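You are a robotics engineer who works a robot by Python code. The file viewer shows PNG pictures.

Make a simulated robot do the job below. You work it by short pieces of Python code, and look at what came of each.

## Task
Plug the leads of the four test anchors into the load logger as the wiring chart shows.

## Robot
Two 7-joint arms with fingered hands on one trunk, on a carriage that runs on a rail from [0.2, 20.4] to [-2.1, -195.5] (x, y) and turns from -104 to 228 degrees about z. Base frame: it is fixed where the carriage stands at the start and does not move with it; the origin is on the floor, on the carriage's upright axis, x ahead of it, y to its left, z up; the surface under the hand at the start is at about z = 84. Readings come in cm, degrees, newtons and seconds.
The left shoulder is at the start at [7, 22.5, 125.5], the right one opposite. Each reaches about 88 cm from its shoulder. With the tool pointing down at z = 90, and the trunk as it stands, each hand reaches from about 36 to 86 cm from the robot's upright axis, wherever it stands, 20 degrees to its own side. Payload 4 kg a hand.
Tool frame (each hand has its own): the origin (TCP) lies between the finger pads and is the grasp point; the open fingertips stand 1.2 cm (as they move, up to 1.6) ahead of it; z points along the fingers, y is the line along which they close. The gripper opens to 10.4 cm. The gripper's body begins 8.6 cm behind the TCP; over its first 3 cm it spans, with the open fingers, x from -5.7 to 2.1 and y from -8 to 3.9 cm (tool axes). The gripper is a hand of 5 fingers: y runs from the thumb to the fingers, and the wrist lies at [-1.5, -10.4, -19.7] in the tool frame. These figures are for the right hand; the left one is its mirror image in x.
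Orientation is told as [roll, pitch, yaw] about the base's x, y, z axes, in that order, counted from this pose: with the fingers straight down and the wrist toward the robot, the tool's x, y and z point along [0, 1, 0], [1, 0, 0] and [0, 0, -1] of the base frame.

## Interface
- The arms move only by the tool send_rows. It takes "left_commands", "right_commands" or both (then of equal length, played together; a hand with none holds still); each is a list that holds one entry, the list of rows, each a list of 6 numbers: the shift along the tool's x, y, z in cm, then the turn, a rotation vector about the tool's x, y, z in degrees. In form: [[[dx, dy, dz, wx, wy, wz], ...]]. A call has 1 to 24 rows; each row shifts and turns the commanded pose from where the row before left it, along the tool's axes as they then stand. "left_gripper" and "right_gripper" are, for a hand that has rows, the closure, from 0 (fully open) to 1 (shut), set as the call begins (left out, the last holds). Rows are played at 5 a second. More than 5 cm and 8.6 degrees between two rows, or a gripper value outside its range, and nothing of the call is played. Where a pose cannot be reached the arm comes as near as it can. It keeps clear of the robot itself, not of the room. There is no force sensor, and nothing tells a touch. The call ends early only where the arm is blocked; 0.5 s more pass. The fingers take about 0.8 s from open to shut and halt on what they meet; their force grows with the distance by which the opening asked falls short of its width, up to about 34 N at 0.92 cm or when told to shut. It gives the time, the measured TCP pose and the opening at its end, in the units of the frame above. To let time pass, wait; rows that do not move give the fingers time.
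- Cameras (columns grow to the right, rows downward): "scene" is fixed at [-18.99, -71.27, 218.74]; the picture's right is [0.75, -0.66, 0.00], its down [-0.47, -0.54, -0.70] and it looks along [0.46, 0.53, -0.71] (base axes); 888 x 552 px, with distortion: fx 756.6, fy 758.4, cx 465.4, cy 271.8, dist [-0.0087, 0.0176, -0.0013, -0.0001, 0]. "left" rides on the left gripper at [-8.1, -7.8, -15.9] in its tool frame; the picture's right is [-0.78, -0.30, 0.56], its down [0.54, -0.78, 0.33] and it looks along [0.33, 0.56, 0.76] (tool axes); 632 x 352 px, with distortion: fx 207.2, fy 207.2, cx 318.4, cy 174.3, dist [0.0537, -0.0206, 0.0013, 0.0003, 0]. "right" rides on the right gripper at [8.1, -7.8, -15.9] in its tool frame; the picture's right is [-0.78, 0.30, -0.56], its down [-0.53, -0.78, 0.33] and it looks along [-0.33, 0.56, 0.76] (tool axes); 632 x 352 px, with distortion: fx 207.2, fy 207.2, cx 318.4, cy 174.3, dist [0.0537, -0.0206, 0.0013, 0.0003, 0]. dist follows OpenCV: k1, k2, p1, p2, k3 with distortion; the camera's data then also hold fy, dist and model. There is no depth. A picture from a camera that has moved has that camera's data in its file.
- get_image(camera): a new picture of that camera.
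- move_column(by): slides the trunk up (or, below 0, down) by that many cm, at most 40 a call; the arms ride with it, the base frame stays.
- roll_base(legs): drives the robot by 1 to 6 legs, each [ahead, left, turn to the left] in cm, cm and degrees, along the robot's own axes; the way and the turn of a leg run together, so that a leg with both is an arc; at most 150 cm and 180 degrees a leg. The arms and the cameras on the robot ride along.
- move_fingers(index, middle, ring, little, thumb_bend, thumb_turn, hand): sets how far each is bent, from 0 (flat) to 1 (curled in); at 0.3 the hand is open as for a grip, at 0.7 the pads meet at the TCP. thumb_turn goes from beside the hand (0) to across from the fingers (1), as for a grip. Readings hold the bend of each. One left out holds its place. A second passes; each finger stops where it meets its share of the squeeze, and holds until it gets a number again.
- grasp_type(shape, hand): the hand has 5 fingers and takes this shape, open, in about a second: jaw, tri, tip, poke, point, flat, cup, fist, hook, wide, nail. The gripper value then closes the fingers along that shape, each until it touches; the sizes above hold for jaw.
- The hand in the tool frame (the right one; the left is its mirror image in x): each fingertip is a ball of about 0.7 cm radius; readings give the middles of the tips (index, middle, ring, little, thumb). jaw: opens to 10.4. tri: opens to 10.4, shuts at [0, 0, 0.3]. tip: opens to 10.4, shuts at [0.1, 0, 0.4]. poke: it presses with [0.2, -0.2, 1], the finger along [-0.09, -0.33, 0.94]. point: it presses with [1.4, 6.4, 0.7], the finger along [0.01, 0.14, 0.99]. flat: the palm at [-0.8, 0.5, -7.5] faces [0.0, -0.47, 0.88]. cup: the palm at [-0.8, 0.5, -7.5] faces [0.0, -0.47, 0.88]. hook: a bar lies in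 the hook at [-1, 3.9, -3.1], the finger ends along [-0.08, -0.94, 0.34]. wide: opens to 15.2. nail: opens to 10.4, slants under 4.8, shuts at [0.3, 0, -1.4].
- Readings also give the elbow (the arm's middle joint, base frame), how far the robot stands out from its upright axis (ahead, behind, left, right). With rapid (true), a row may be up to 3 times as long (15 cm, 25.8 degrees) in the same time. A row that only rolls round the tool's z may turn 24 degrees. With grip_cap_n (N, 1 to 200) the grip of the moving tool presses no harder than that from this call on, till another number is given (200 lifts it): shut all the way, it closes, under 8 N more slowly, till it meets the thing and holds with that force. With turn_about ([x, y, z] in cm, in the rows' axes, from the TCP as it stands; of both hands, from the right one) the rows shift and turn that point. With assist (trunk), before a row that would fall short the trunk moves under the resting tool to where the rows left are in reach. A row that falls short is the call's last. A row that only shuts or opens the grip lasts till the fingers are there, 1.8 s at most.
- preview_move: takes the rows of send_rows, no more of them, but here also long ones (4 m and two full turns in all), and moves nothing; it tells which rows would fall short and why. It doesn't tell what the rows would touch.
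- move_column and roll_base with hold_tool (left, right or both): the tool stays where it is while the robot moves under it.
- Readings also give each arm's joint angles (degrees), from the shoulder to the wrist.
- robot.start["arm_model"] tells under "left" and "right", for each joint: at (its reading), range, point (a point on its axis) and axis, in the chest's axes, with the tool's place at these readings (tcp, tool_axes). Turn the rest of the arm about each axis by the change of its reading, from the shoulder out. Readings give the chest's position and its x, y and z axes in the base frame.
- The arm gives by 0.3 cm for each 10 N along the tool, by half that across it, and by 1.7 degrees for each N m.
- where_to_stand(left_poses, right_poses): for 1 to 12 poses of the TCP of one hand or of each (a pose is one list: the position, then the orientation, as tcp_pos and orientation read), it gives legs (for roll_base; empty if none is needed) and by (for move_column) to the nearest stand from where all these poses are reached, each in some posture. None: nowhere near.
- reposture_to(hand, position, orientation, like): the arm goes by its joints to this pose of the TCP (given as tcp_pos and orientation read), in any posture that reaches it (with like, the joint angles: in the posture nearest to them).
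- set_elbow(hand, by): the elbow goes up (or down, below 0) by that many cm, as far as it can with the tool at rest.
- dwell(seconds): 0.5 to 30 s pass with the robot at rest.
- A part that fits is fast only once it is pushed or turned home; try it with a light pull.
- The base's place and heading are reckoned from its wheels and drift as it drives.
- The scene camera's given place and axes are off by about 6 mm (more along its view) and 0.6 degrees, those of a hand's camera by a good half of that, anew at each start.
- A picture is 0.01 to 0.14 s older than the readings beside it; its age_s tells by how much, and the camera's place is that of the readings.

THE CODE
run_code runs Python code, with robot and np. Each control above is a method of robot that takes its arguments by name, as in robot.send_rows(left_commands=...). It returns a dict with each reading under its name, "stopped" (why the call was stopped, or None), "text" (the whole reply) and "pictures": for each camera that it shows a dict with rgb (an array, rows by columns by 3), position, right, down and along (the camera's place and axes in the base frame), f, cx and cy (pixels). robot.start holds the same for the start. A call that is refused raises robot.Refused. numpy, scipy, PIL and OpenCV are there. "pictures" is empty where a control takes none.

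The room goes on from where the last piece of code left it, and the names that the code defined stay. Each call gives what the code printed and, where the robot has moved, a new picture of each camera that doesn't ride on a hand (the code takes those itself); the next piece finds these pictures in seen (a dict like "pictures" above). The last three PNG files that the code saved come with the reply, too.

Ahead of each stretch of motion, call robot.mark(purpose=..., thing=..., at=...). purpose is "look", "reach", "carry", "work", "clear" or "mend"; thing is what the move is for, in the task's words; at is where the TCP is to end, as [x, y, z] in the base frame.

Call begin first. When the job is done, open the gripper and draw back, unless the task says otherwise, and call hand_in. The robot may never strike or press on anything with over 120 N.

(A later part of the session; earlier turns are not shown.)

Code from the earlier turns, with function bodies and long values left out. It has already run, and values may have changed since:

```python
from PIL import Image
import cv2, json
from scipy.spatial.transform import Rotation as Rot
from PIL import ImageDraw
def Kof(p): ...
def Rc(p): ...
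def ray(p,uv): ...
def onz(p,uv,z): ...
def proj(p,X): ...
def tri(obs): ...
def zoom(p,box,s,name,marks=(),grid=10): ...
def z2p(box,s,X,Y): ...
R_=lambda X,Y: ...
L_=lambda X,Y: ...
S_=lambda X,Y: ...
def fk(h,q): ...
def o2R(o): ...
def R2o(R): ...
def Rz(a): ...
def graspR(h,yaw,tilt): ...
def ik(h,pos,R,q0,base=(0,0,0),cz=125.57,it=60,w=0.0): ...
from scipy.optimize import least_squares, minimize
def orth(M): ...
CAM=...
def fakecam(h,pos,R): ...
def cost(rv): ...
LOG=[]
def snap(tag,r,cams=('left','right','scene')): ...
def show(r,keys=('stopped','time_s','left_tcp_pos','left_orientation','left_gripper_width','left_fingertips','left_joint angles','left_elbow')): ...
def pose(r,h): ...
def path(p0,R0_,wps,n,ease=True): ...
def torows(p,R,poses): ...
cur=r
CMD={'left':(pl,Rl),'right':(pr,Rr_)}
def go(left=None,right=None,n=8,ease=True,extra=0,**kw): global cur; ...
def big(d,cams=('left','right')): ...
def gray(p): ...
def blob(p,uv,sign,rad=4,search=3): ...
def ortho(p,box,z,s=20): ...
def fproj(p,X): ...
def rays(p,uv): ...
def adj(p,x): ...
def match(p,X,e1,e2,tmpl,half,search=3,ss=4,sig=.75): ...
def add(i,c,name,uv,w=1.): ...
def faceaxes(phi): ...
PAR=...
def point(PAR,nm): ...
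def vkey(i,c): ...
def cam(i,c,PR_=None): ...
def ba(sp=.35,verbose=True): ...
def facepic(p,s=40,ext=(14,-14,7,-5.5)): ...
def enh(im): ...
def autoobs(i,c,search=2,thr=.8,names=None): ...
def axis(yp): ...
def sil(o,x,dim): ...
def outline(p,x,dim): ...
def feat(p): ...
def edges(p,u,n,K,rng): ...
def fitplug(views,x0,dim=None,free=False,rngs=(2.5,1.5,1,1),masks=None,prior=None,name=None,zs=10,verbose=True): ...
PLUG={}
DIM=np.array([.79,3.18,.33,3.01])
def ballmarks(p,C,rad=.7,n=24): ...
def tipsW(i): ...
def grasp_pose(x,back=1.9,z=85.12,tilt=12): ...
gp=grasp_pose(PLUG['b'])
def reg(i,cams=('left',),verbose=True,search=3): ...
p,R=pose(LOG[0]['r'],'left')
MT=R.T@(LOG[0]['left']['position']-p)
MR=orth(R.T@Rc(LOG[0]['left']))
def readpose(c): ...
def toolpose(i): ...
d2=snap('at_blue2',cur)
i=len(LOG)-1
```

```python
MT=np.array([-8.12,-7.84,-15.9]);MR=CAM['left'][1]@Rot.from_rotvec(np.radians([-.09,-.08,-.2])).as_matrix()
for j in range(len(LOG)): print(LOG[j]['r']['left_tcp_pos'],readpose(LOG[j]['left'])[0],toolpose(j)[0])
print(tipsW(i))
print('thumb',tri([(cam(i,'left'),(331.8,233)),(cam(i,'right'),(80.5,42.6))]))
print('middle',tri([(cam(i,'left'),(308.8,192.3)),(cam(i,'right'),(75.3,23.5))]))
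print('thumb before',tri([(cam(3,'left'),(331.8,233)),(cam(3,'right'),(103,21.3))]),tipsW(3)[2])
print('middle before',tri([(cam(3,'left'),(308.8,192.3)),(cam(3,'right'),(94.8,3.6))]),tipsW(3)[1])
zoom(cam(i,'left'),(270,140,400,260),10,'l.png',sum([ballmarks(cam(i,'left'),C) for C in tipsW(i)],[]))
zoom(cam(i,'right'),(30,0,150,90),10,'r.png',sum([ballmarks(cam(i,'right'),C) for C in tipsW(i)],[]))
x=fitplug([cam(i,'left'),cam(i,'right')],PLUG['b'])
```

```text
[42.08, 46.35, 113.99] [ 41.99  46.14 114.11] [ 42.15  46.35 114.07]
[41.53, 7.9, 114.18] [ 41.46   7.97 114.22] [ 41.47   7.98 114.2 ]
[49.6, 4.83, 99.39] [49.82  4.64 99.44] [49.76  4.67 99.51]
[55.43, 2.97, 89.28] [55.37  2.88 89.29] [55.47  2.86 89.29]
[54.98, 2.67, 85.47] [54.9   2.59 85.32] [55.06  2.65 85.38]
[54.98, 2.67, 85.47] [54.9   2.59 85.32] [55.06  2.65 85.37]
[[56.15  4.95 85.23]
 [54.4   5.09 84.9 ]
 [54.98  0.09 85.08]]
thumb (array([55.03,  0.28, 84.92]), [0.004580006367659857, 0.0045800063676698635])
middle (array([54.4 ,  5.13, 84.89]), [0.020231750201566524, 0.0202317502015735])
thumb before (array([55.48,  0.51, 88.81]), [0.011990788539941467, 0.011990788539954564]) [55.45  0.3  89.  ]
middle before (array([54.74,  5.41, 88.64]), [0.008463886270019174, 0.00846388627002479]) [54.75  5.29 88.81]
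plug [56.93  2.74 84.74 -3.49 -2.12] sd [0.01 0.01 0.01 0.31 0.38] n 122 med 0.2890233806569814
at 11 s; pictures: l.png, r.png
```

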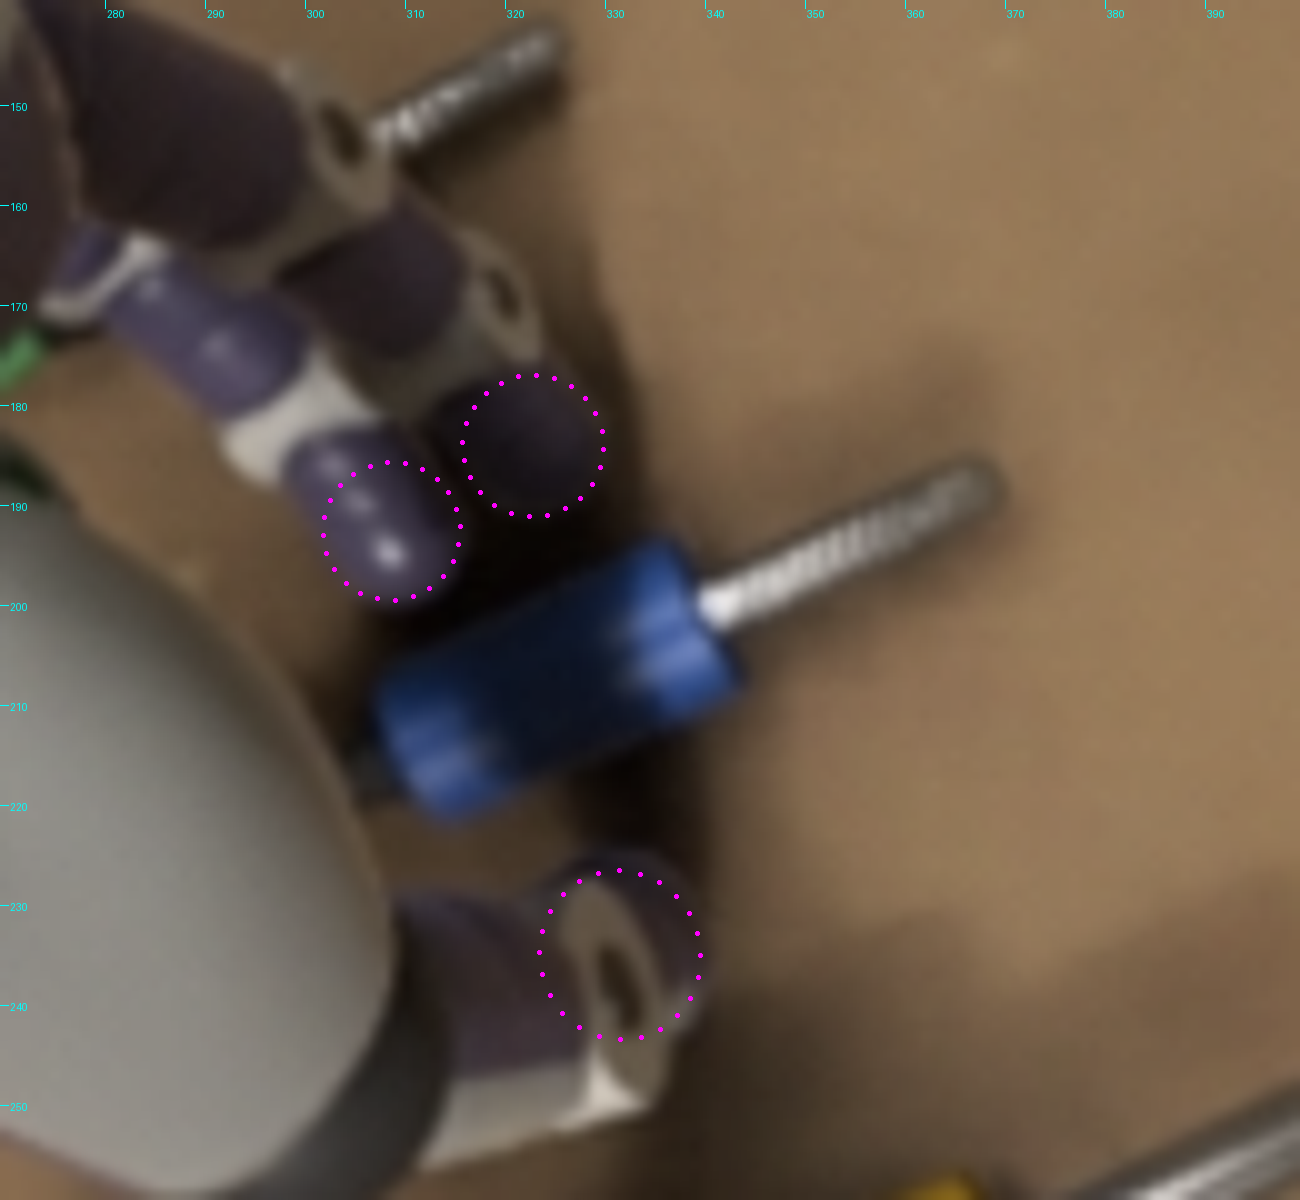

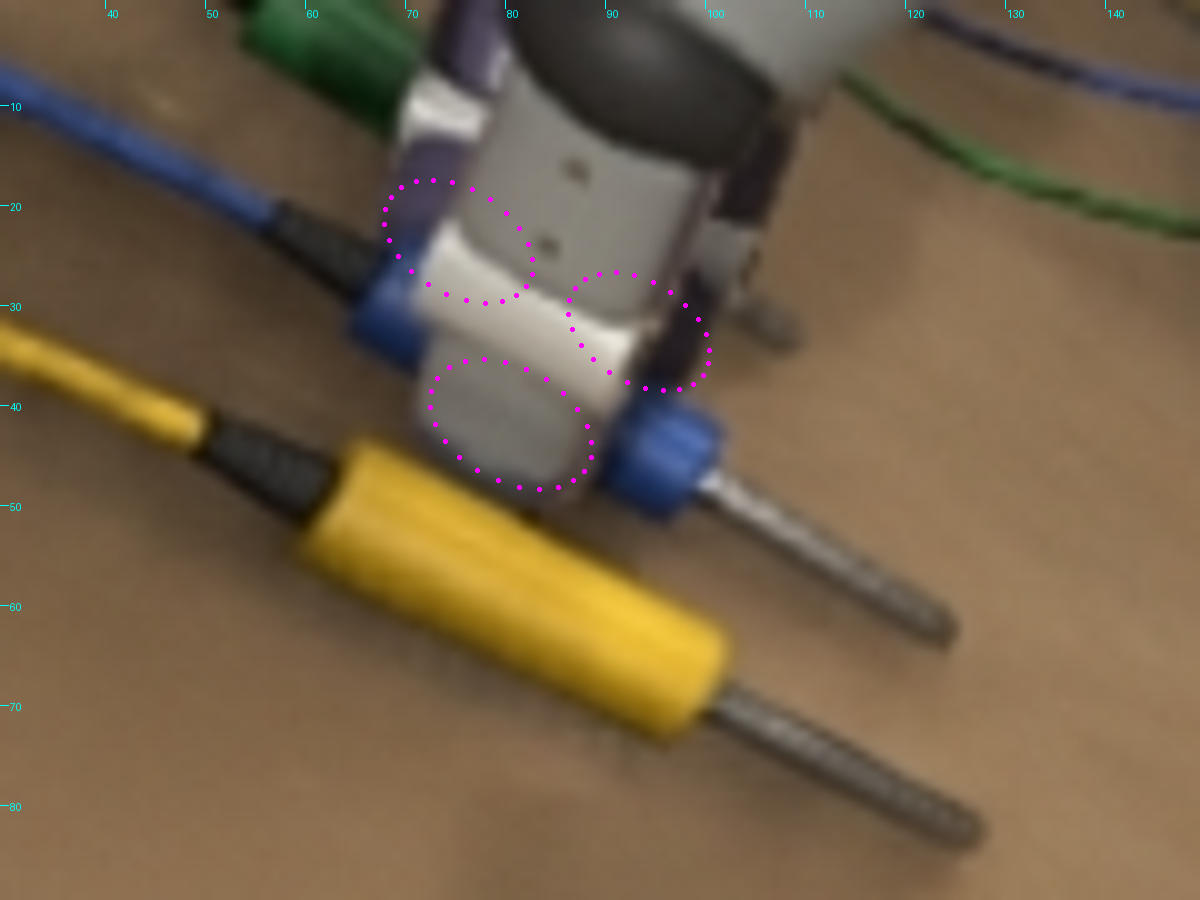

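```python
p,R=CMD['left']
go(left=[(p+np.array([0,.12,-.28]),R)],n=1)
d=snap('low_blue',cur,('left','right','scene'));i=len(LOG)-1;reg(i,verbose=False);print(toolpose(i)[0],tipsW(i))
go(left=[CMD['left']],n=1,extra=1,left_gripper=1.0,grip_cap_n=22)
def look(tag,x0,box=None,**kw):
    d=snap(tag,cur);i=len(LOG)-1;reg(i,verbose=kw.pop('v',False));p,R=toolpose(i)
    print('tool',p,'vs cmd',p-CMD['left'][0],'rot',np.degrees(Rot.from_matrix(R@CMD['left'][1].T).as_rotvec()),'nobs',len(LOG[i]['ob']))
    if callable(x0): x0=x0(p,R)
    tw=tipsW(i);cl,cr=cam(i,'left'),cam(i,'right')
    def mk(c,which):
        def m(u,K):
            D=rays(c,u);bad=np.zeros(len(u),bool);o=c['position']
            for C,rad in which:
                bad|=np.linalg.norm(np.cross(C-o,D),axis=1)<rad
            return bad
        return m
    th=[(tw[2]-R[:,2]*t-R[:,1]*t*.2,1.0+.1*t) for t in(0,.5,1,1.5,2)]
    x=fitplug([cl,cr],x0,masks=[mk(cl,[(tw[2],.85)]+th[2:4]+[(tw[0],.7),(tw[1],.7)]),mk(cr,th)],name='p.png',**kw)
    F=R.T@(x[:3]-p);a=R.T@axis(x[3:5]);print('in hand: front',F,'axis',a,'yaw/pitch in tool',np.degrees(np.arctan2(a[1],-a[0])),np.degrees(np.arctan2(a[2],-a[0])))
    LOG[i].update(x=x,F=F,a=a,tool=(p,R));return i,x,F,a
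i,x,F,a=look('grip_blue',PLUG['b']);print(tipsW(i))
```

```text
left cmd [55.02  3.   84.84] meas [54.78  2.89 85.4 ] diff [-0.24 -0.11  0.56] rot [ 0.58 -0.33  0.12]
stopped None t 11.1 w 3.31 tips [[-0.91, 2.36, 0.35], [0.89, 2.36, 0.31], [2.37, -0.72, -5.61], [3.69, -0.92, -6.16], [0.0, -2.56, 0.29]] q [23.6, 37.9, -27.7, 93.7, 4.1, -99.6, 108.6] elb [19.1, 4.39, 101.15] [33.81, -73.08, 108.81]
[55.09  2.78 85.29] [[56.18  5.09 85.16]
 [54.42  5.19 84.81]
 [55.01  0.23 84.99]]
left cmd [55.02  3.   84.84] meas [54.93  2.99 85.42] diff [-0.09 -0.01  0.58] rot [ 0.58 -0.33  0.12]
stopped None t 12.6 w 1.36 tips [[-0.81, 1.21, 0.42], [0.8, 1.11, 0.4], [2.37, -0.72, -5.61], [3.69, -0.92, -6.16], [-0.01, -1.86, 0.29]] q [23.6, 38.0, -27.6, 93.8, 4.1, -99.7, 108.5] elb [19.1, 4.39, 101.15] [33.81, -73.08, 108.81]
tool [55.05  2.96 85.36] vs cmd [ 0.03 -0.04  0.52] rot [ 0.49 -0.41  0.15] nobs 9
plug [56.91  2.6  84.73 -1.3  -0.61] sd [0.01 0.01 0.02 0.37 0.46] n 99 med 0.21252460039359172
in hand: front [-1.7  -0.27  1.01] axis [-0.97  0.03  0.23] yaw/pitch in tool 1.808608423714052 13.009572130540265
[[56.    4.12 85.14]
 [54.42  4.11 84.81]
 [55.02  1.1  85.06]]
at 13 s; pictures: scene, p.png
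```

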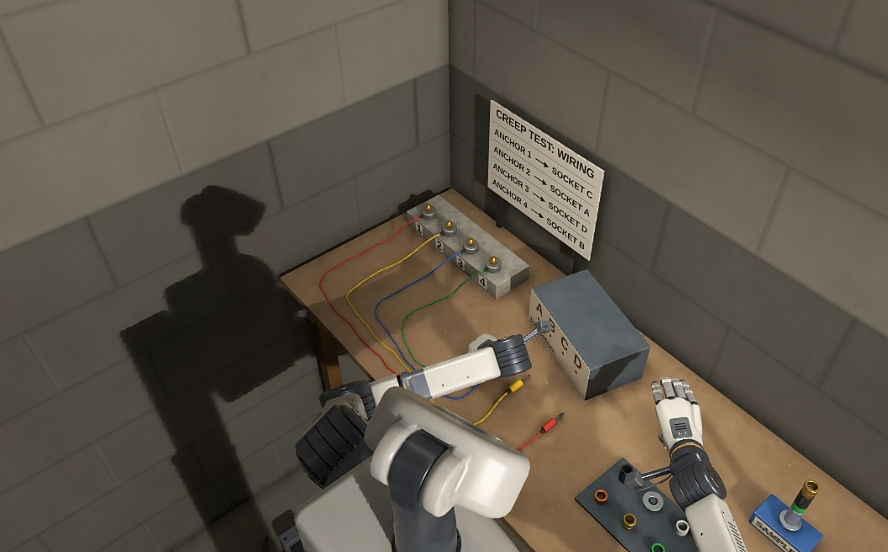

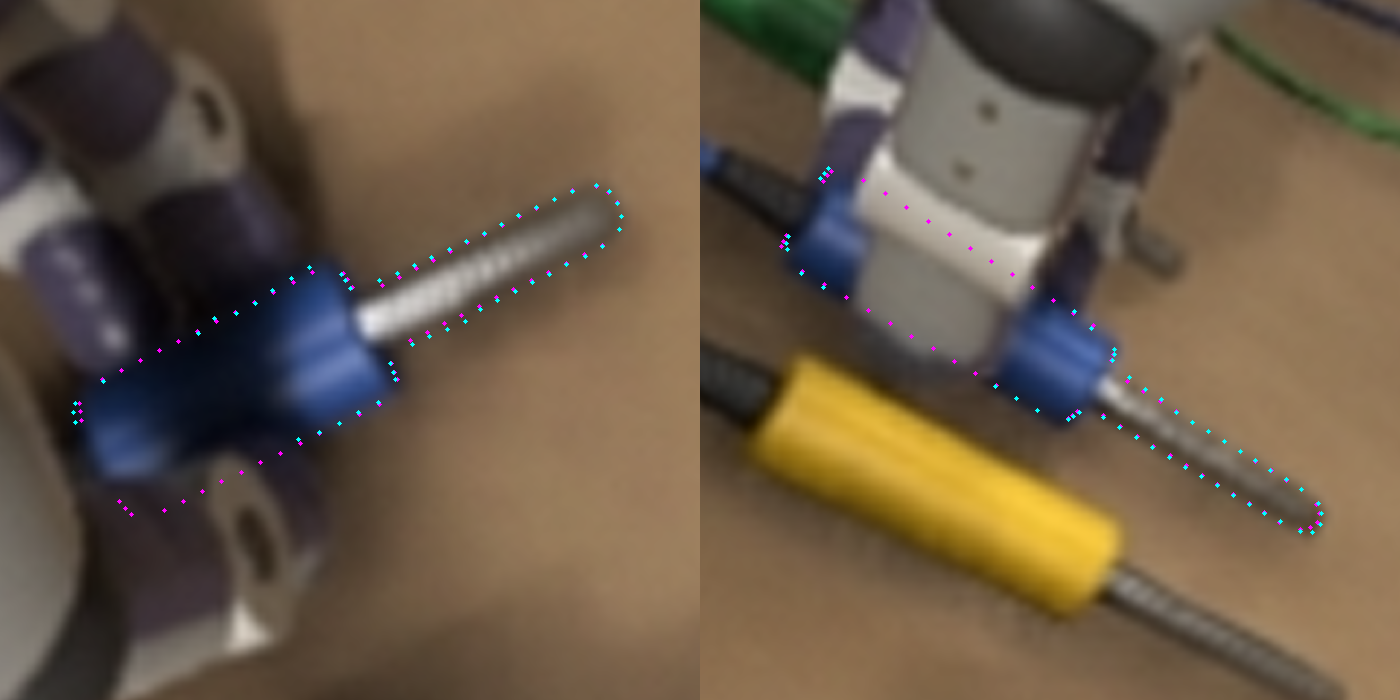

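```python
def topview(views,name,box=(30,84,-25,60),s=16,marks=()):
    im=None
    for v in views:
        o=ortho(cam(*v),box,84.1,s)
        im=o if im is None else np.where(im.sum(2,keepdims=True)>0,im,o)
    im=Image.fromarray(im);dr=ImageDraw.Draw(im)
    for X in range(int(np.ceil(box[0]/5))*5,int(box[1]),5): dr.text((2,(box[1]-X)*s-5),str(X),fill='cyan');dr.line([20,(box[1]-X)*s,30,(box[1]-X)*s],fill='cyan')
    for Y in range(int(np.ceil(box[2]/5))*5,int(box[3]),5): dr.text(((box[3]-Y)*s-5,12),str(Y),fill='cyan');dr.line([(box[3]-Y)*s,0,(box[3]-Y)*s,10],fill='cyan')
    for ln,col in marks: dr.line([((box[3]-q[1])*s,(box[1]-q[0])*s) for q in ln],fill=col,width=2)
    im.save(name)
topview([(0,'left'),(0,'right')],'o.png')
```

```text
at 13 s; pictures: o.png
```

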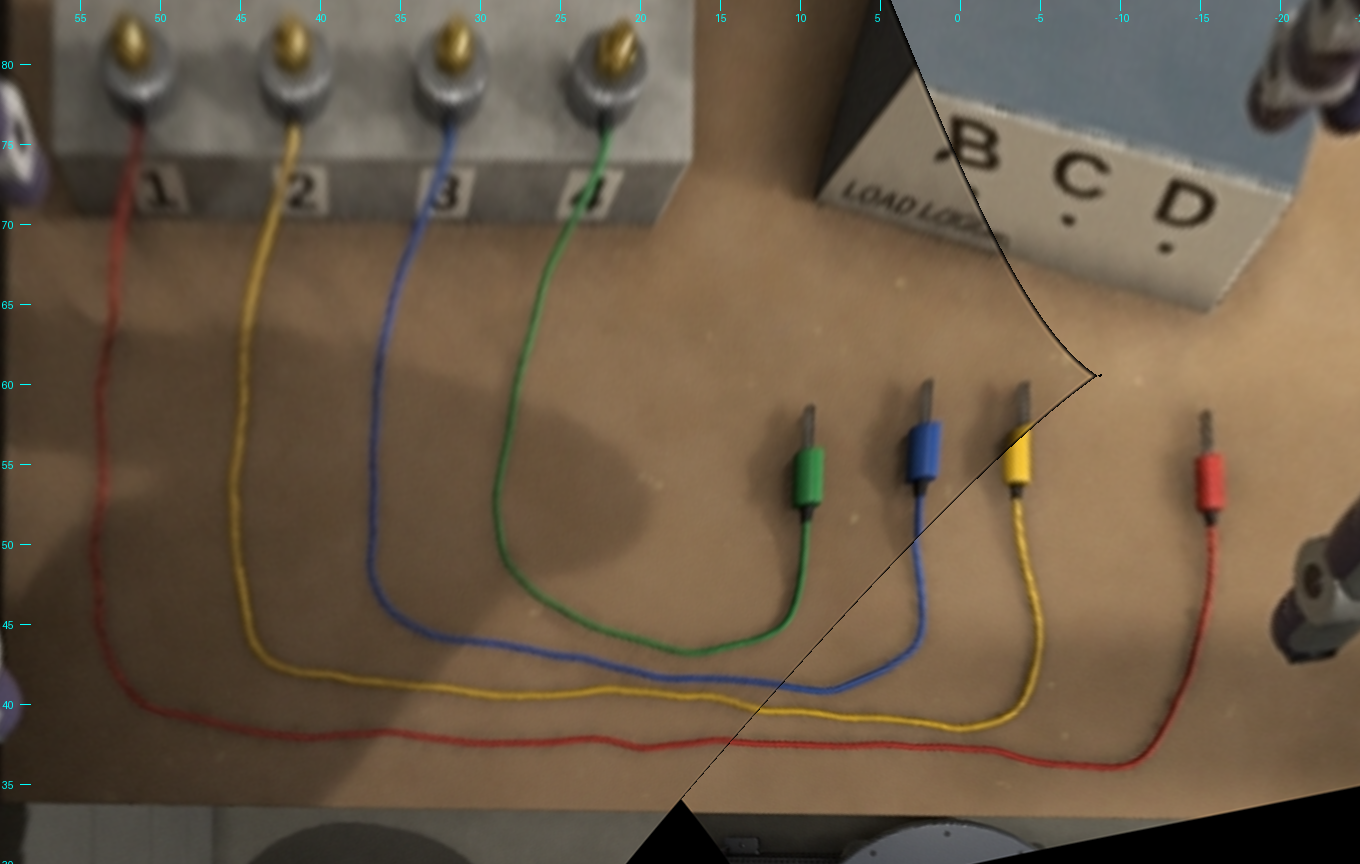

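```python
def px2w(L): return np.array([(84-y/16,60-x/16) for x,y in L])
LEAD={'b':px2w([(440,200),(400,275),(378,360),(373,480),(372,575),(390,615),(435,638),(560,657),(660,677),(750,682),(830,691),(890,668),(920,635),(918,495)]),
'g':px2w([(590,200),(545,280),(515,390),(497,500),(510,570),(590,627),(690,653),(780,630),(802,590),(807,520)]),
'y':px2w([(280,200),(248,300),(235,480),(247,620),(275,665),(500,695),(620,690),(760,710),(960,727),(1020,708),(1040,635),(1017,495)]),
'r':px2w([(125,200),(102,400),(97,600),(115,680),(150,708),(300,737),(640,745),(980,750),(1130,765),(1170,720),(1203,620),(1212,525)])}
def resample(L,h=1.5):
    s=np.r_[0,np.cumsum(np.linalg.norm(np.diff(L,axis=0),axis=1))];t=np.linspace(0,s[-1],int(s[-1]/h)+1)
    return np.stack([np.interp(t,s,L[:,k]) for k in(0,1)],1)
def drag(L,way,kb=1.5):
    X=L.copy();n=len(X);l0=np.linalg.norm(np.diff(X,axis=0),axis=1)
    W=resample(np.array([X[-1]]+list(way)),.3)[1:]
    D2=np.kron(np.diff(np.eye(n),2,axis=0),np.eye(2));mu=np.ones(n);mu[-4:]=.1
    for w in W:
        dx=np.zeros((n,2))
        for it in range(12):
            Y=X+dx;t=np.diff(Y,axis=0);ln=np.linalg.norm(t,axis=1);t/=ln[:,None]
            A=np.zeros((n-1+4,2*n));b=np.zeros(n+3)
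            for k in range(n-1): A[k,2*k:2*k+2]=-t[k];A[k,2*k+2:2*k+4]=t[k]
            b[:n-1]=l0-(np.diff(X,axis=0)*t).sum(1);A[n-1,0]=A[n,1]=A[n+1,-2]=A[n+2,-1]=1;b[-2:]=w-X[-1]
            H=np.diag(np.repeat(mu/np.maximum(np.linalg.norm(dx,axis=1),.003 if it else .3),2))+kb*D2.T@D2
            dx=np.linalg.solve(np.block([[H,A.T],[A,-1e-8*np.eye(n+3)]]),np.r_[-kb*D2.T@D2@X.ravel(),b])[:2*n].reshape(n,2)
        X=X+dx
    return X
Lb=resample(LEAD['b']);endD=[(56.7,-8.7),(61.4,-10.1)]
r1=drag(Lb,[(53,-3)]+endD);r2=drag(Lb,[(47,-1),(44,-9),(48,-12)]+endD);r3=drag(Lb,[(46,-2),(42,-14),(46,-20),(52,-14)]+endD)
rg=drag(resample(LEAD['g']),[(59.5,1.9),(64.5,.7)]);ry=drag(resample(LEAD['y']),[(55,4),(61,7.5),(66,6.1)]);rr=drag(resample(LEAD['r']),[(58,-3.5),(62.9,-4.7)])
topview([(0,'left'),(0,'right')],'o.png',marks=[(r1,'blue'),(r2,'cyan'),(r3,'white'),(rg,'lime'),(ry,'yellow'),(rr,'red')])
```

```text
at 13 s; pictures: o.png
```

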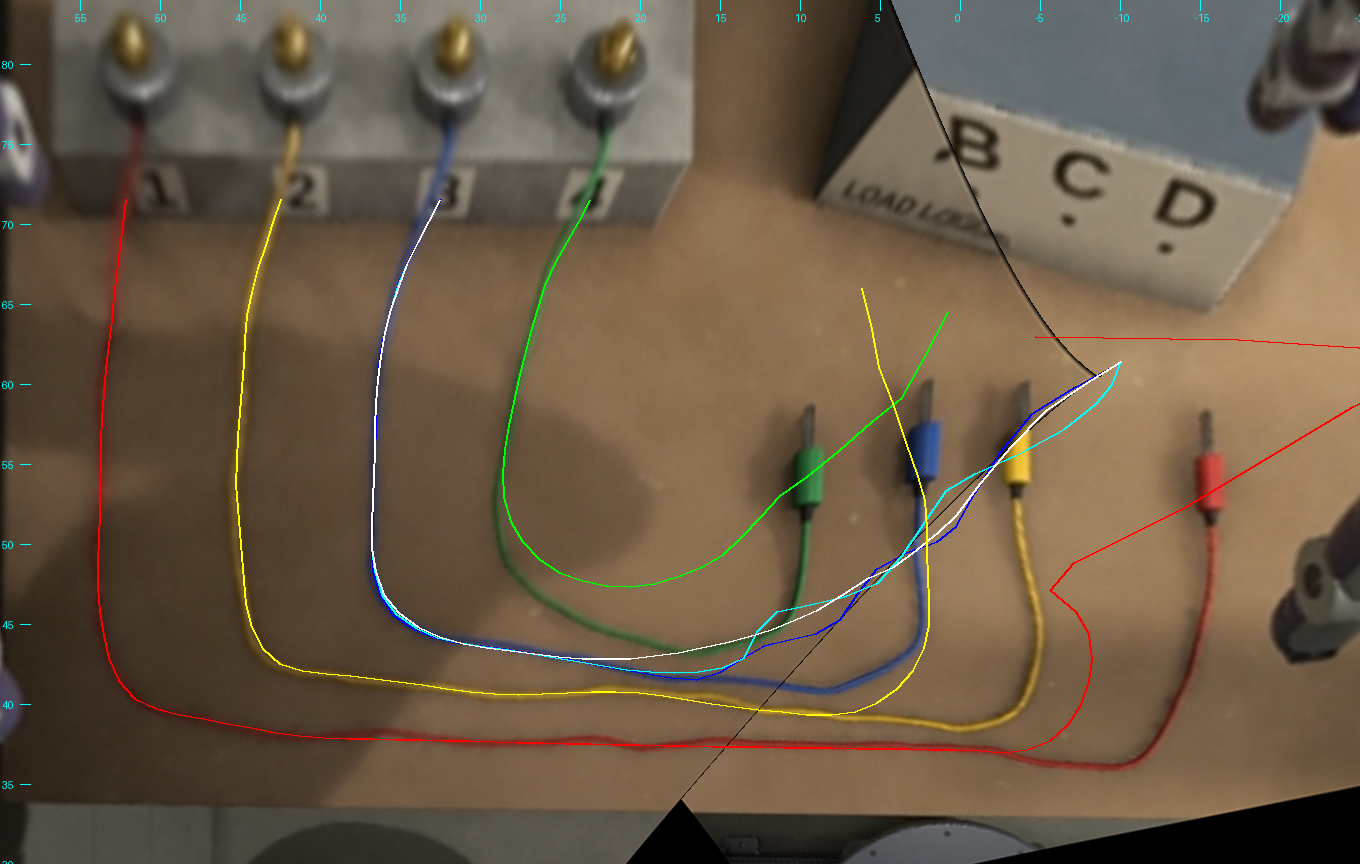

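```python
def grasp_pose(x,back=1.88,z=85.22,tilt=12):
    a=axis([x[3],0]);p=x[:3]-a*back+np.array([-a[1],a[0],0])*.25;p[2]=z;return p,graspR('left',x[3]-1,tilt)
PLUG['b']=x.copy()
gp=grasp_pose(PLUG['g']);p,R=CMD['left']
robot.mark(purpose='mend',thing='blue plug of anchor 3: leave it lying, the inner lead goes first',at=[55,3,88])
go(left=[(p+[0,0,.55],R)],n=1,extra=0,left_gripper=0.68)
robot.mark(purpose='reach',thing='green plug of anchor 4',at=[float(v) for v in gp[0]])
go(left=[((54.95,3.2,87.6),R),((54.2,6.6,88.8),gp[1]),((*(gp[0][:2]-[0,.2]),87.6),gp[1]),gp],n=10)
i,x,F,a=look('at_green',PLUG['g'],v=True);print(tipsW(i));big(LOG[i])
```

```text
left cmd [55.02  3.   85.39] meas [55.03  2.98 85.35] diff [ 0.01 -0.02 -0.04] rot [ 0.29 -0.12  0.02]
stopped None t 13.3 w 2.49 tips [[-0.78, 1.7, 0.43], [0.8, 1.78, 0.31], [2.37, -0.72, -5.61], [3.66, -0.81, -6.2], [0.05, -2.32, 0.25]] q [23.5, 38.0, -27.4, 94.2, 4.5, -100.0, 108.4] elb [18.8, 4.78, 101.22] [33.81, -73.08, 108.81]
left cmd [53.45 10.15 85.22] meas [53.37 10.16 85.42] diff [-0.08  0.01  0.2 ] rot [ 0.19 -0.21 -0.16]
stopped None t 15.9 w 3.54 tips [[-0.79, 2.41, 0.44], [0.78, 2.38, 0.26], [2.37, -0.74, -5.56], [3.6, -0.77, -6.22], [0.09, -2.5, 0.3]] q [19.1, 44.4, -21.4, 92.2, 8.6, -93.6, 105.9] elb [16.52, 7.42, 102.76] [33.7, -73.31, 108.81]
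reg left [ 0.09 -0.13  0.09 -0.05  0.05 -0.03] {'A': 0.07, 's2': 0.31, 's9': 0.64, 's10': 0.15}
right shift px [-0.09  0.16] 15
scene shift px [-0.11 -0.14] 13
tool [53.46 10.09 85.37] vs cmd [ 0.01 -0.06  0.15] rot [ 0.12 -0.22 -0.16] nobs 4
plug [55.33  9.88 84.72  0.15 -1.17] sd [0.01 0.01 0.02 0.29 0.41] n 104 med 0.20964963047979232
in hand: front [-1.7  -0.16  1.04] axis [-0.97  0.03  0.23] yaw/pitch in tool 1.899126291516679 13.392257884984048
[[54.4  12.47 85.11]
 [52.82 12.49 84.96]
 [53.36  7.59 85.05]]
at 16 s; pictures: scene, p.png, l.png, r.png
```

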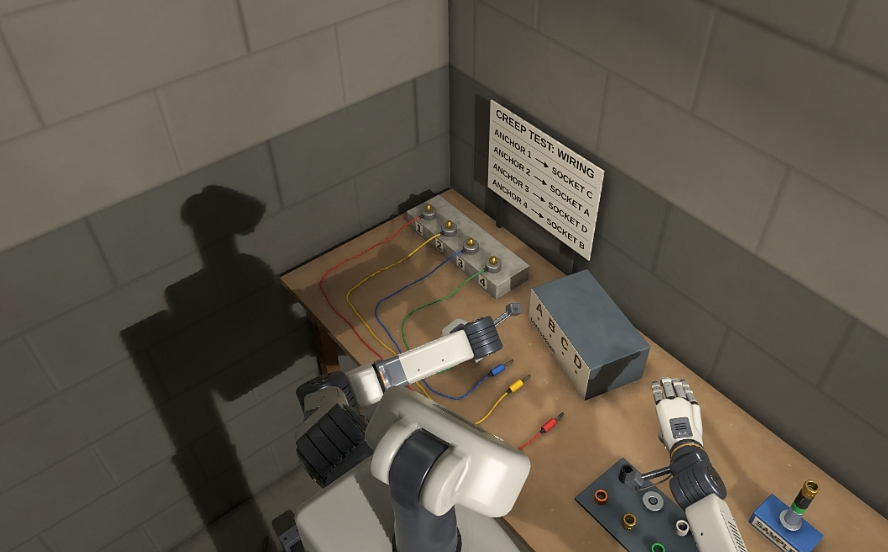

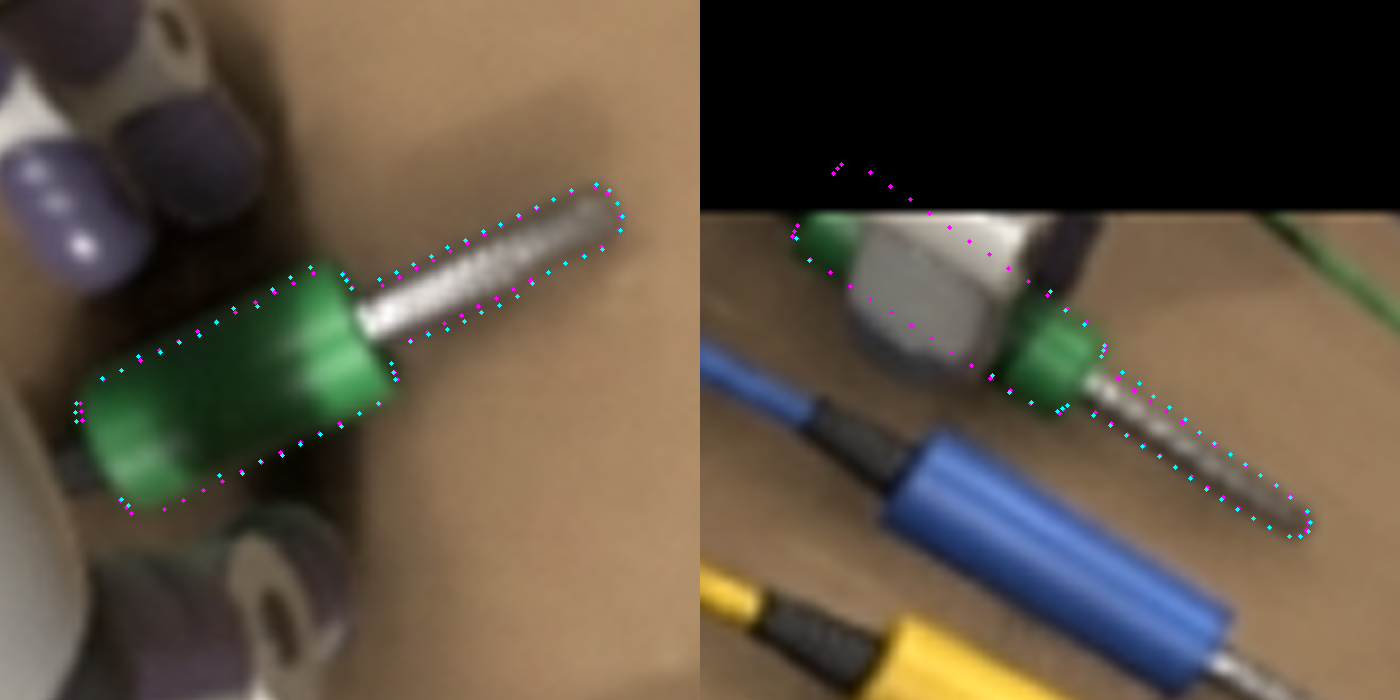

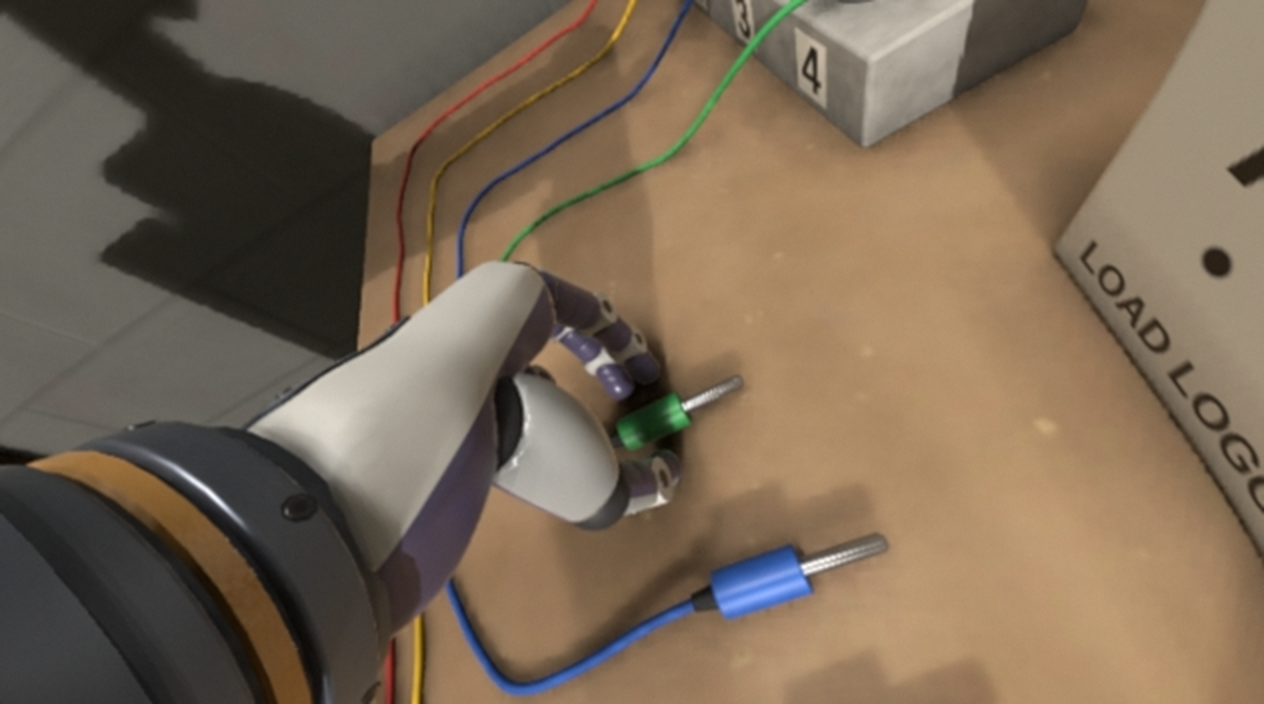

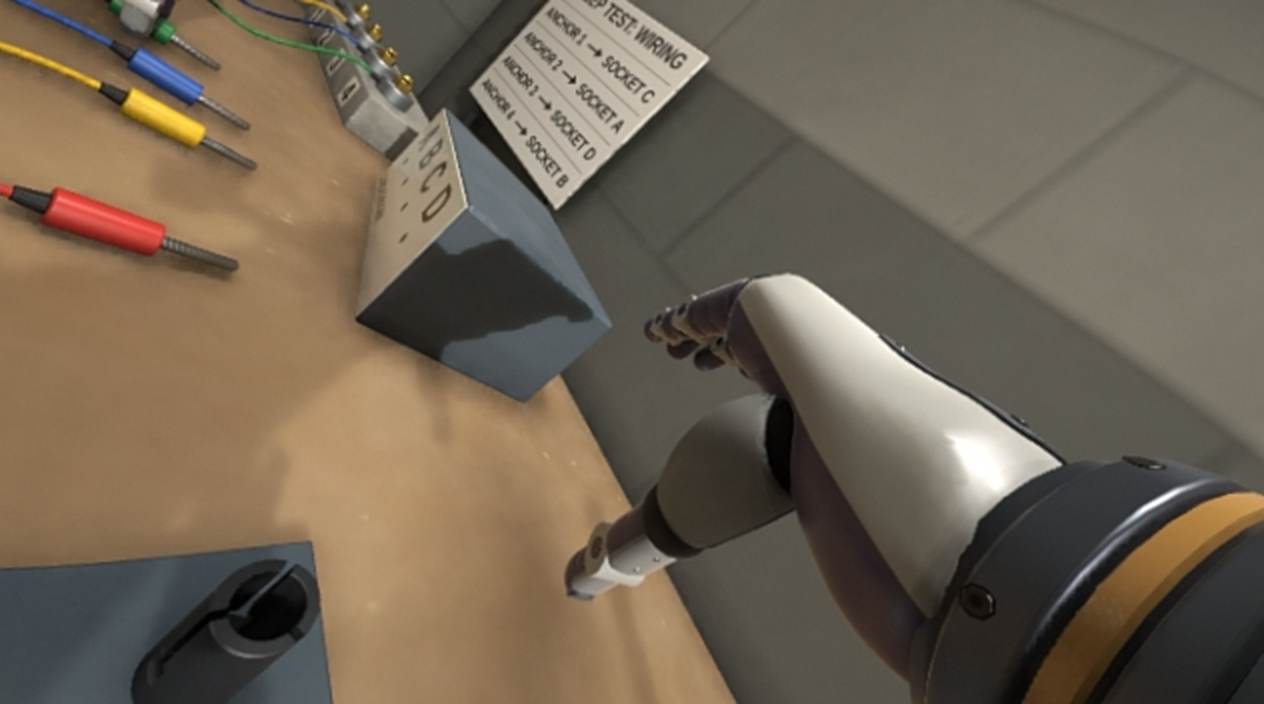

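```python
go(left=[CMD['left']],n=1,left_gripper=1.0,grip_cap_n=22)
i,x,F,a=look('grip_green',x)
def rotto(a,b):
    v=np.cross(a,b);s=np.linalg.norm(v);return Rot.from_rotvec(v/max(s,1e-12)*np.arctan2(s,a@b)).as_matrix()
def sockpose(sock,F,a,gap,off=(0,0)):
    """tool pose that puts the pin's tip gap cm before the socket, square to the face"""
    n,l,u=faceaxes(PAR['face'][3]);R=graspR('left',PAR['face'][3],12);R=rotto(R@a,n)@R
    return point(PAR,sock)-n*(gap+DIM[3])+l*off[0]+u*off[1]-R@F,R
def report(sock,x):
    n,l,u=faceaxes(PAR['face'][3]);B=np.array([n,l,u]);a=axis(x[3:5])
    t=B@(x[:3]+a*DIM[3]-point(PAR,sock));f=B@(x[:3]-point(PAR,sock))
    print('tip (in,left,up)',t,'front',f,'yaw err',round(x[3]-PAR['face'][3],2),'pitch',round(x[4],2));return t,f
def pred(F,a):
    def f(p,R):
        w=R@a;return np.r_[p+R@F,np.degrees(np.arctan2(w[1],w[0])),np.degrees(np.arcsin(w[2]))]
    return f
if 1.1<cur['left_gripper_width']<1.8:
    sp=sockpose('B',F,a,2.5);p,R=CMD['left']
    robot.mark(purpose='carry',thing='green plug of anchor 4 to socket B',at=[float(v) for v in sockpose('B',F,a,-3)[0]])
    go(left=[(p+[.1,0,1.8],R),((56,6.5,89.5),graspR('left',-9,12)),sp],n=12)
    i,x,F,a=look('pre_B',pred(F,a),v=True);report('B',x);big(LOG[i])
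```

```text
left cmd [53.45 10.15 85.22] meas [53.34 10.14 85.43] diff [-0.11 -0.01  0.21] rot [ 0.2  -0.11 -0.16]
stopped None t 17.4 w 1.29 tips [[-0.86, 1.06, 0.41], [0.78, 1.04, 0.24], [2.43, -0.75, -5.73], [3.61, -0.77, -6.31], [-0.18, -1.39, 0.22]] q [19.1, 44.5, -21.3, 92.3, 8.6, -93.6, 105.8] elb [16.52, 7.42, 102.76] [33.7, -73.31, 108.81]
tool [53.45 10.08 85.37] vs cmd [-0.01 -0.07  0.15] rot [ 0.12 -0.18 -0.18] nobs 5
plug [55.32  9.85 84.72  0.04 -1.04] sd [0.01 0.01 0.01 0.35 0.37] n 90 med 0.15693941304942632
in hand: front [-1.7  -0.17  1.03] axis [-0.97  0.03  0.23] yaw/pitch in tool 1.8053015283814622 13.2243727404599
left cmd [61.54  1.83 89.56] meas [61.62  1.72 89.81] diff [ 0.08 -0.11  0.25] rot [ 0.28 -0.06  0.18]
stopped None t 20.3 w 0.96 tips [[-0.86, 1.02, 0.28], [0.48, 1.06, 0.29], [2.55, -0.41, -6.53], [3.7, -0.56, -6.97], [-0.18, -1.39, 0.22]] q [32.8, 37.4, -29.1, 88.7, 8.2, -91.9, 94.1] elb [22.76, 4.05, 102.99] [33.5, -73.55, 108.76]
reg left [ 0.05  0.09 -0.05  0.06  0.15 -0.11] {'A': 0.33, 'LA': 0.12, 'B': 0.1, 'LB': 0.04, 'C': 0.13, 'LC': 0.1, 'D': 0.08, 's2': 0.38, 's3': 0.48}
right shift px [0.01 0.12] 15
scene shift px [-0.18  0.02] 9
tool [61.65  1.64 89.75] vs cmd [ 0.1  -0.19  0.19] rot [ 0.28 -0.23  0.18] nobs 9
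plug [ 63.52   0.86  89.09 -16.34  -1.43] sd [0.01 0.01 0.01 0.43 0.36] n 90 med 0.15766238579750785
in hand: front [-1.81 -0.18  1.11] axis [-0.97  0.02  0.26] yaw/pitch in tool 1.290895863057912 14.800546392950363
tip (in,left,up) [-2.22 -0.17  0.07] front [-5.23 -0.16  0.14] yaw err -0.32 pitch -1.43
at 20 s; pictures: scene, p.png, l.png, r.png
```

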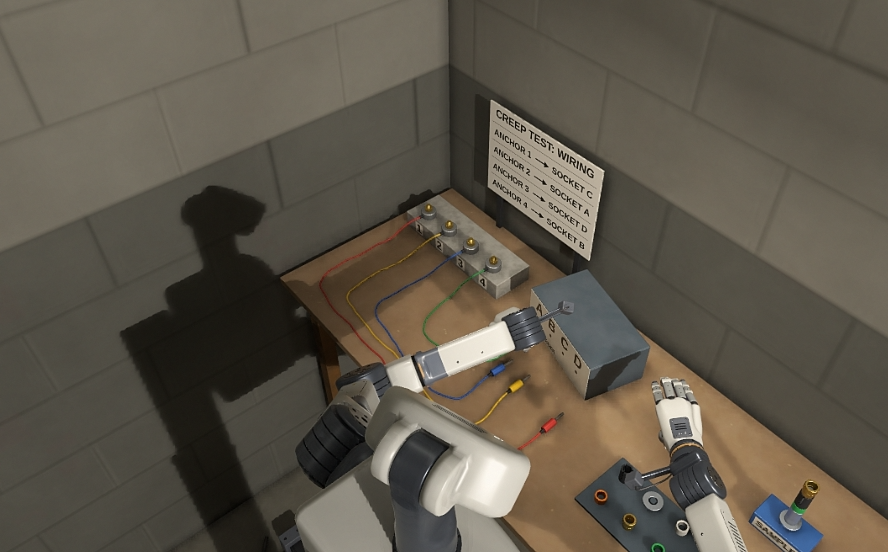

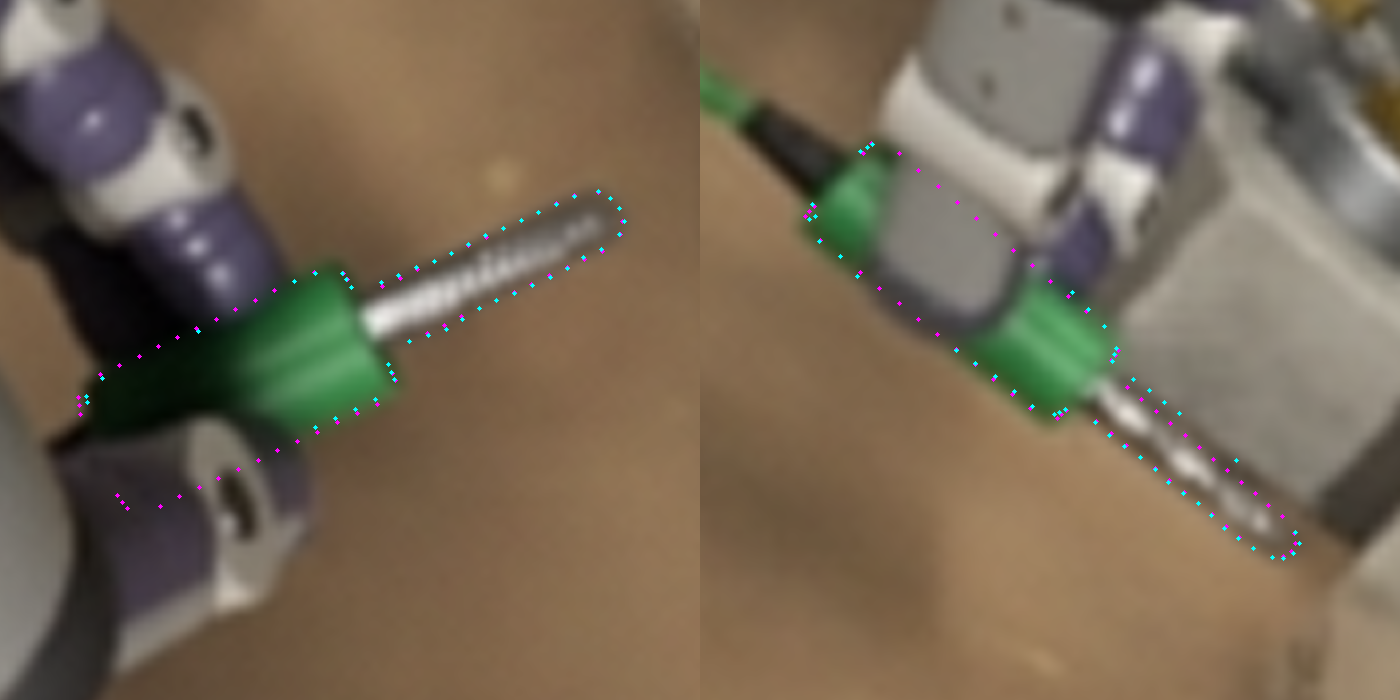

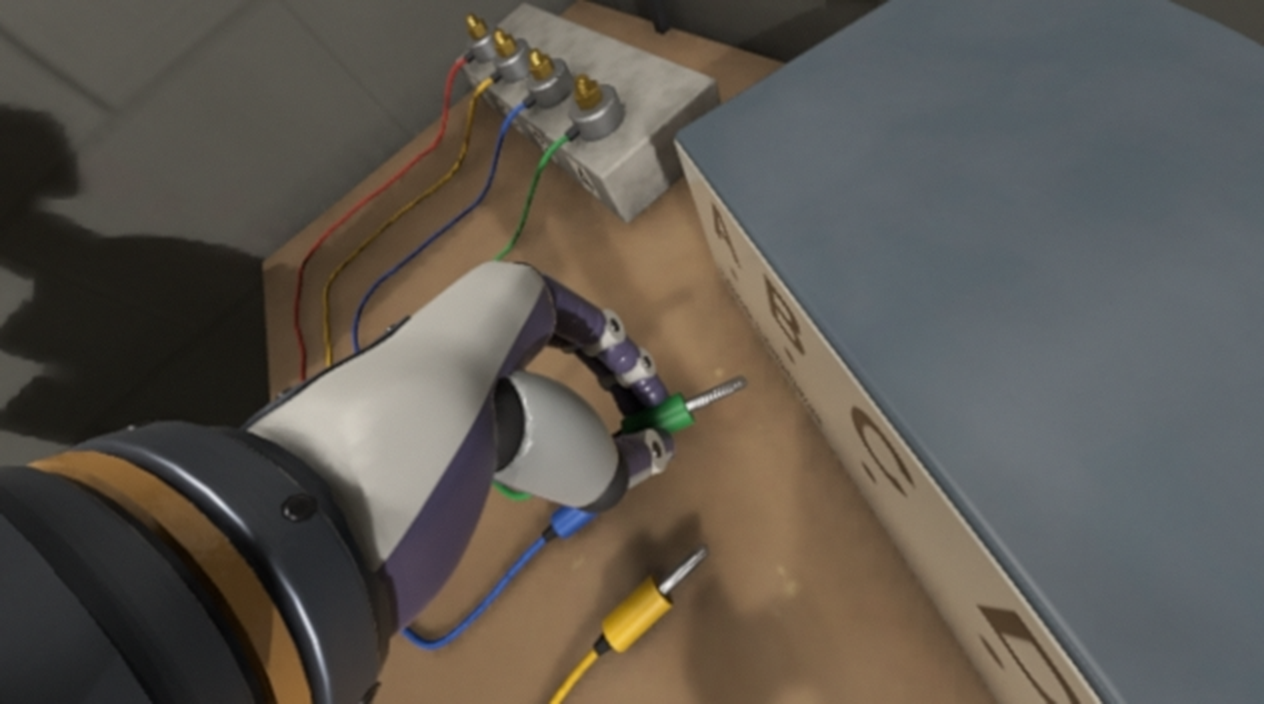

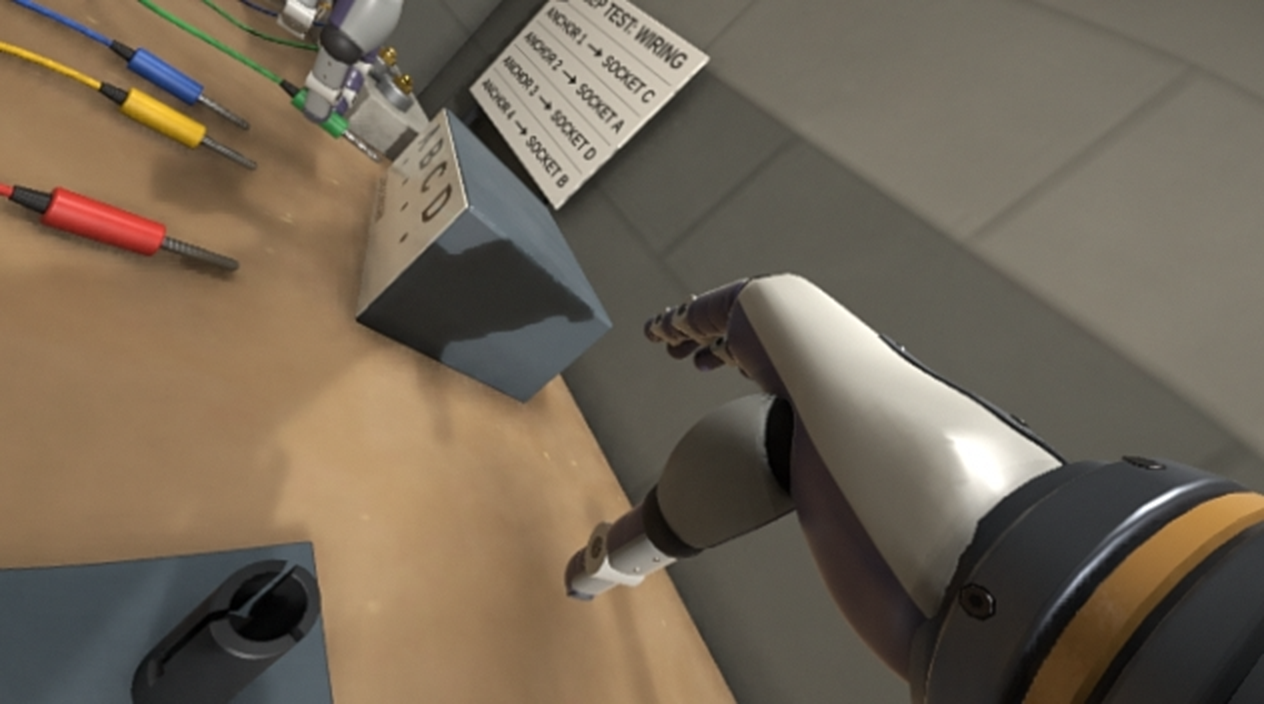

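```python
n_,l_,u_=faceaxes(PAR['face'][3])
def correct(sock,x,gap,pitchgain=.6,yawgain=.7):
    """commanded pose that moves the measured plug onto the socket's axis with its tip gap cm before the face"""
    p,R=CMD['left'];pt,Rt=toolpose(len(LOG)-1);a=axis(x[3:5]);tip=x[:3]+a*DIM[3]
    Q=rotto(a,axis([x[3]+yawgain*(PAR['face'][3]-x[3]),x[4]*(1-pitchgain)]))
    new=point(PAR,sock)-n_*gap+Q@(pt-tip)
    return p+(new-pt),Q@R
robot.mark(purpose='work',thing='push green plug of anchor 4 into socket B',at=[float(v) for v in sockpose('B',F,a,-3)[0]])
t=correct('B',x,.35)
go(left=[(t[0]-n_*.9,t[1]),t],n=4)
i,x,F,a=look('mouth_B',pred(F,a),v=True);report('B',x)
def closeup(i,sock):
    H=point(PAR,sock);ring=[H+.4*(np.cos(t)*l_+np.sin(t)*u_) for t in np.linspace(0,2*np.pi,8,endpoint=False)]
    tiles=[]
    for c,h in(('left',50),('right',35)):
        p=cam(i,c);q=fproj(p,H-n_*2)[0];sc=350/h;M=np.array([[sc,0,350-sc*q[0]],[0,sc,350-sc*q[1]]])
        t=cv2.warpAffine(p['rgb'],M,(700,700),flags=cv2.INTER_CUBIC)
        for q in list(fproj(p,ring))+list(fproj(p,[H-n_*k for k in(1,2,3,4)])): cv2.circle(t,tuple(np.round(M@np.r_[q,1]).astype(int).tolist()),2,(255,0,0),-1)
        tiles.append(t)
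    Image.fromarray(np.hstack(tiles)).save('c.png')
closeup(i,'B')
```

```text
left cmd [63.37  1.47 89.41] meas [63.33  1.48 89.44] diff [-0.04  0.01  0.03] rot [ 0.07  0.38 -0.15]
stopped None t 21.4 w 0.98 tips [[-0.72, 0.99, 0.29], [0.73, 0.94, 0.33], [2.55, -0.41, -6.53], [3.7, -0.56, -6.97], [-0.22, -1.43, 0.27]] q [35.0, 35.2, -29.6, 84.7, 7.4, -90.0, 93.7] elb [24.34, 3.15, 103.31] [33.5, -73.55, 108.76]
reg left [ 0.01 -0.03 -0.05 -0.06  0.02 -0.11] {'LA': 0.65, 'LB': 0.1, 'C': 0.48, 'LC': 0.16, 'D': 0.02, 's1': 0.54, 's2': 0.78, 's3': 0.24}
right shift px [-0.08 -0.02] 13
scene shift px [-0.14 -0.  ] 6
tool [63.43  1.17 89.52] vs cmd [ 0.06 -0.3   0.11] rot [-0.01  0.22  0.05] nobs 8
plug [ 65.34   0.56  88.79 -11.3   -2.72] sd [0.01 0.01 0.01 0.46 0.4 ] n 90 med 0.1576125900389182
in hand: front [-1.77 -0.01  1.19] axis [-0.95  0.11  0.28] yaw/pitch in tool 6.462305593065487 16.613574266110668
tip (in,left,up) [-0.4   0.3  -0.29] front [-3.4   0.06 -0.15] yaw err 4.72 pitch -2.72
at 21 s; pictures: scene, p.png, c.png
```

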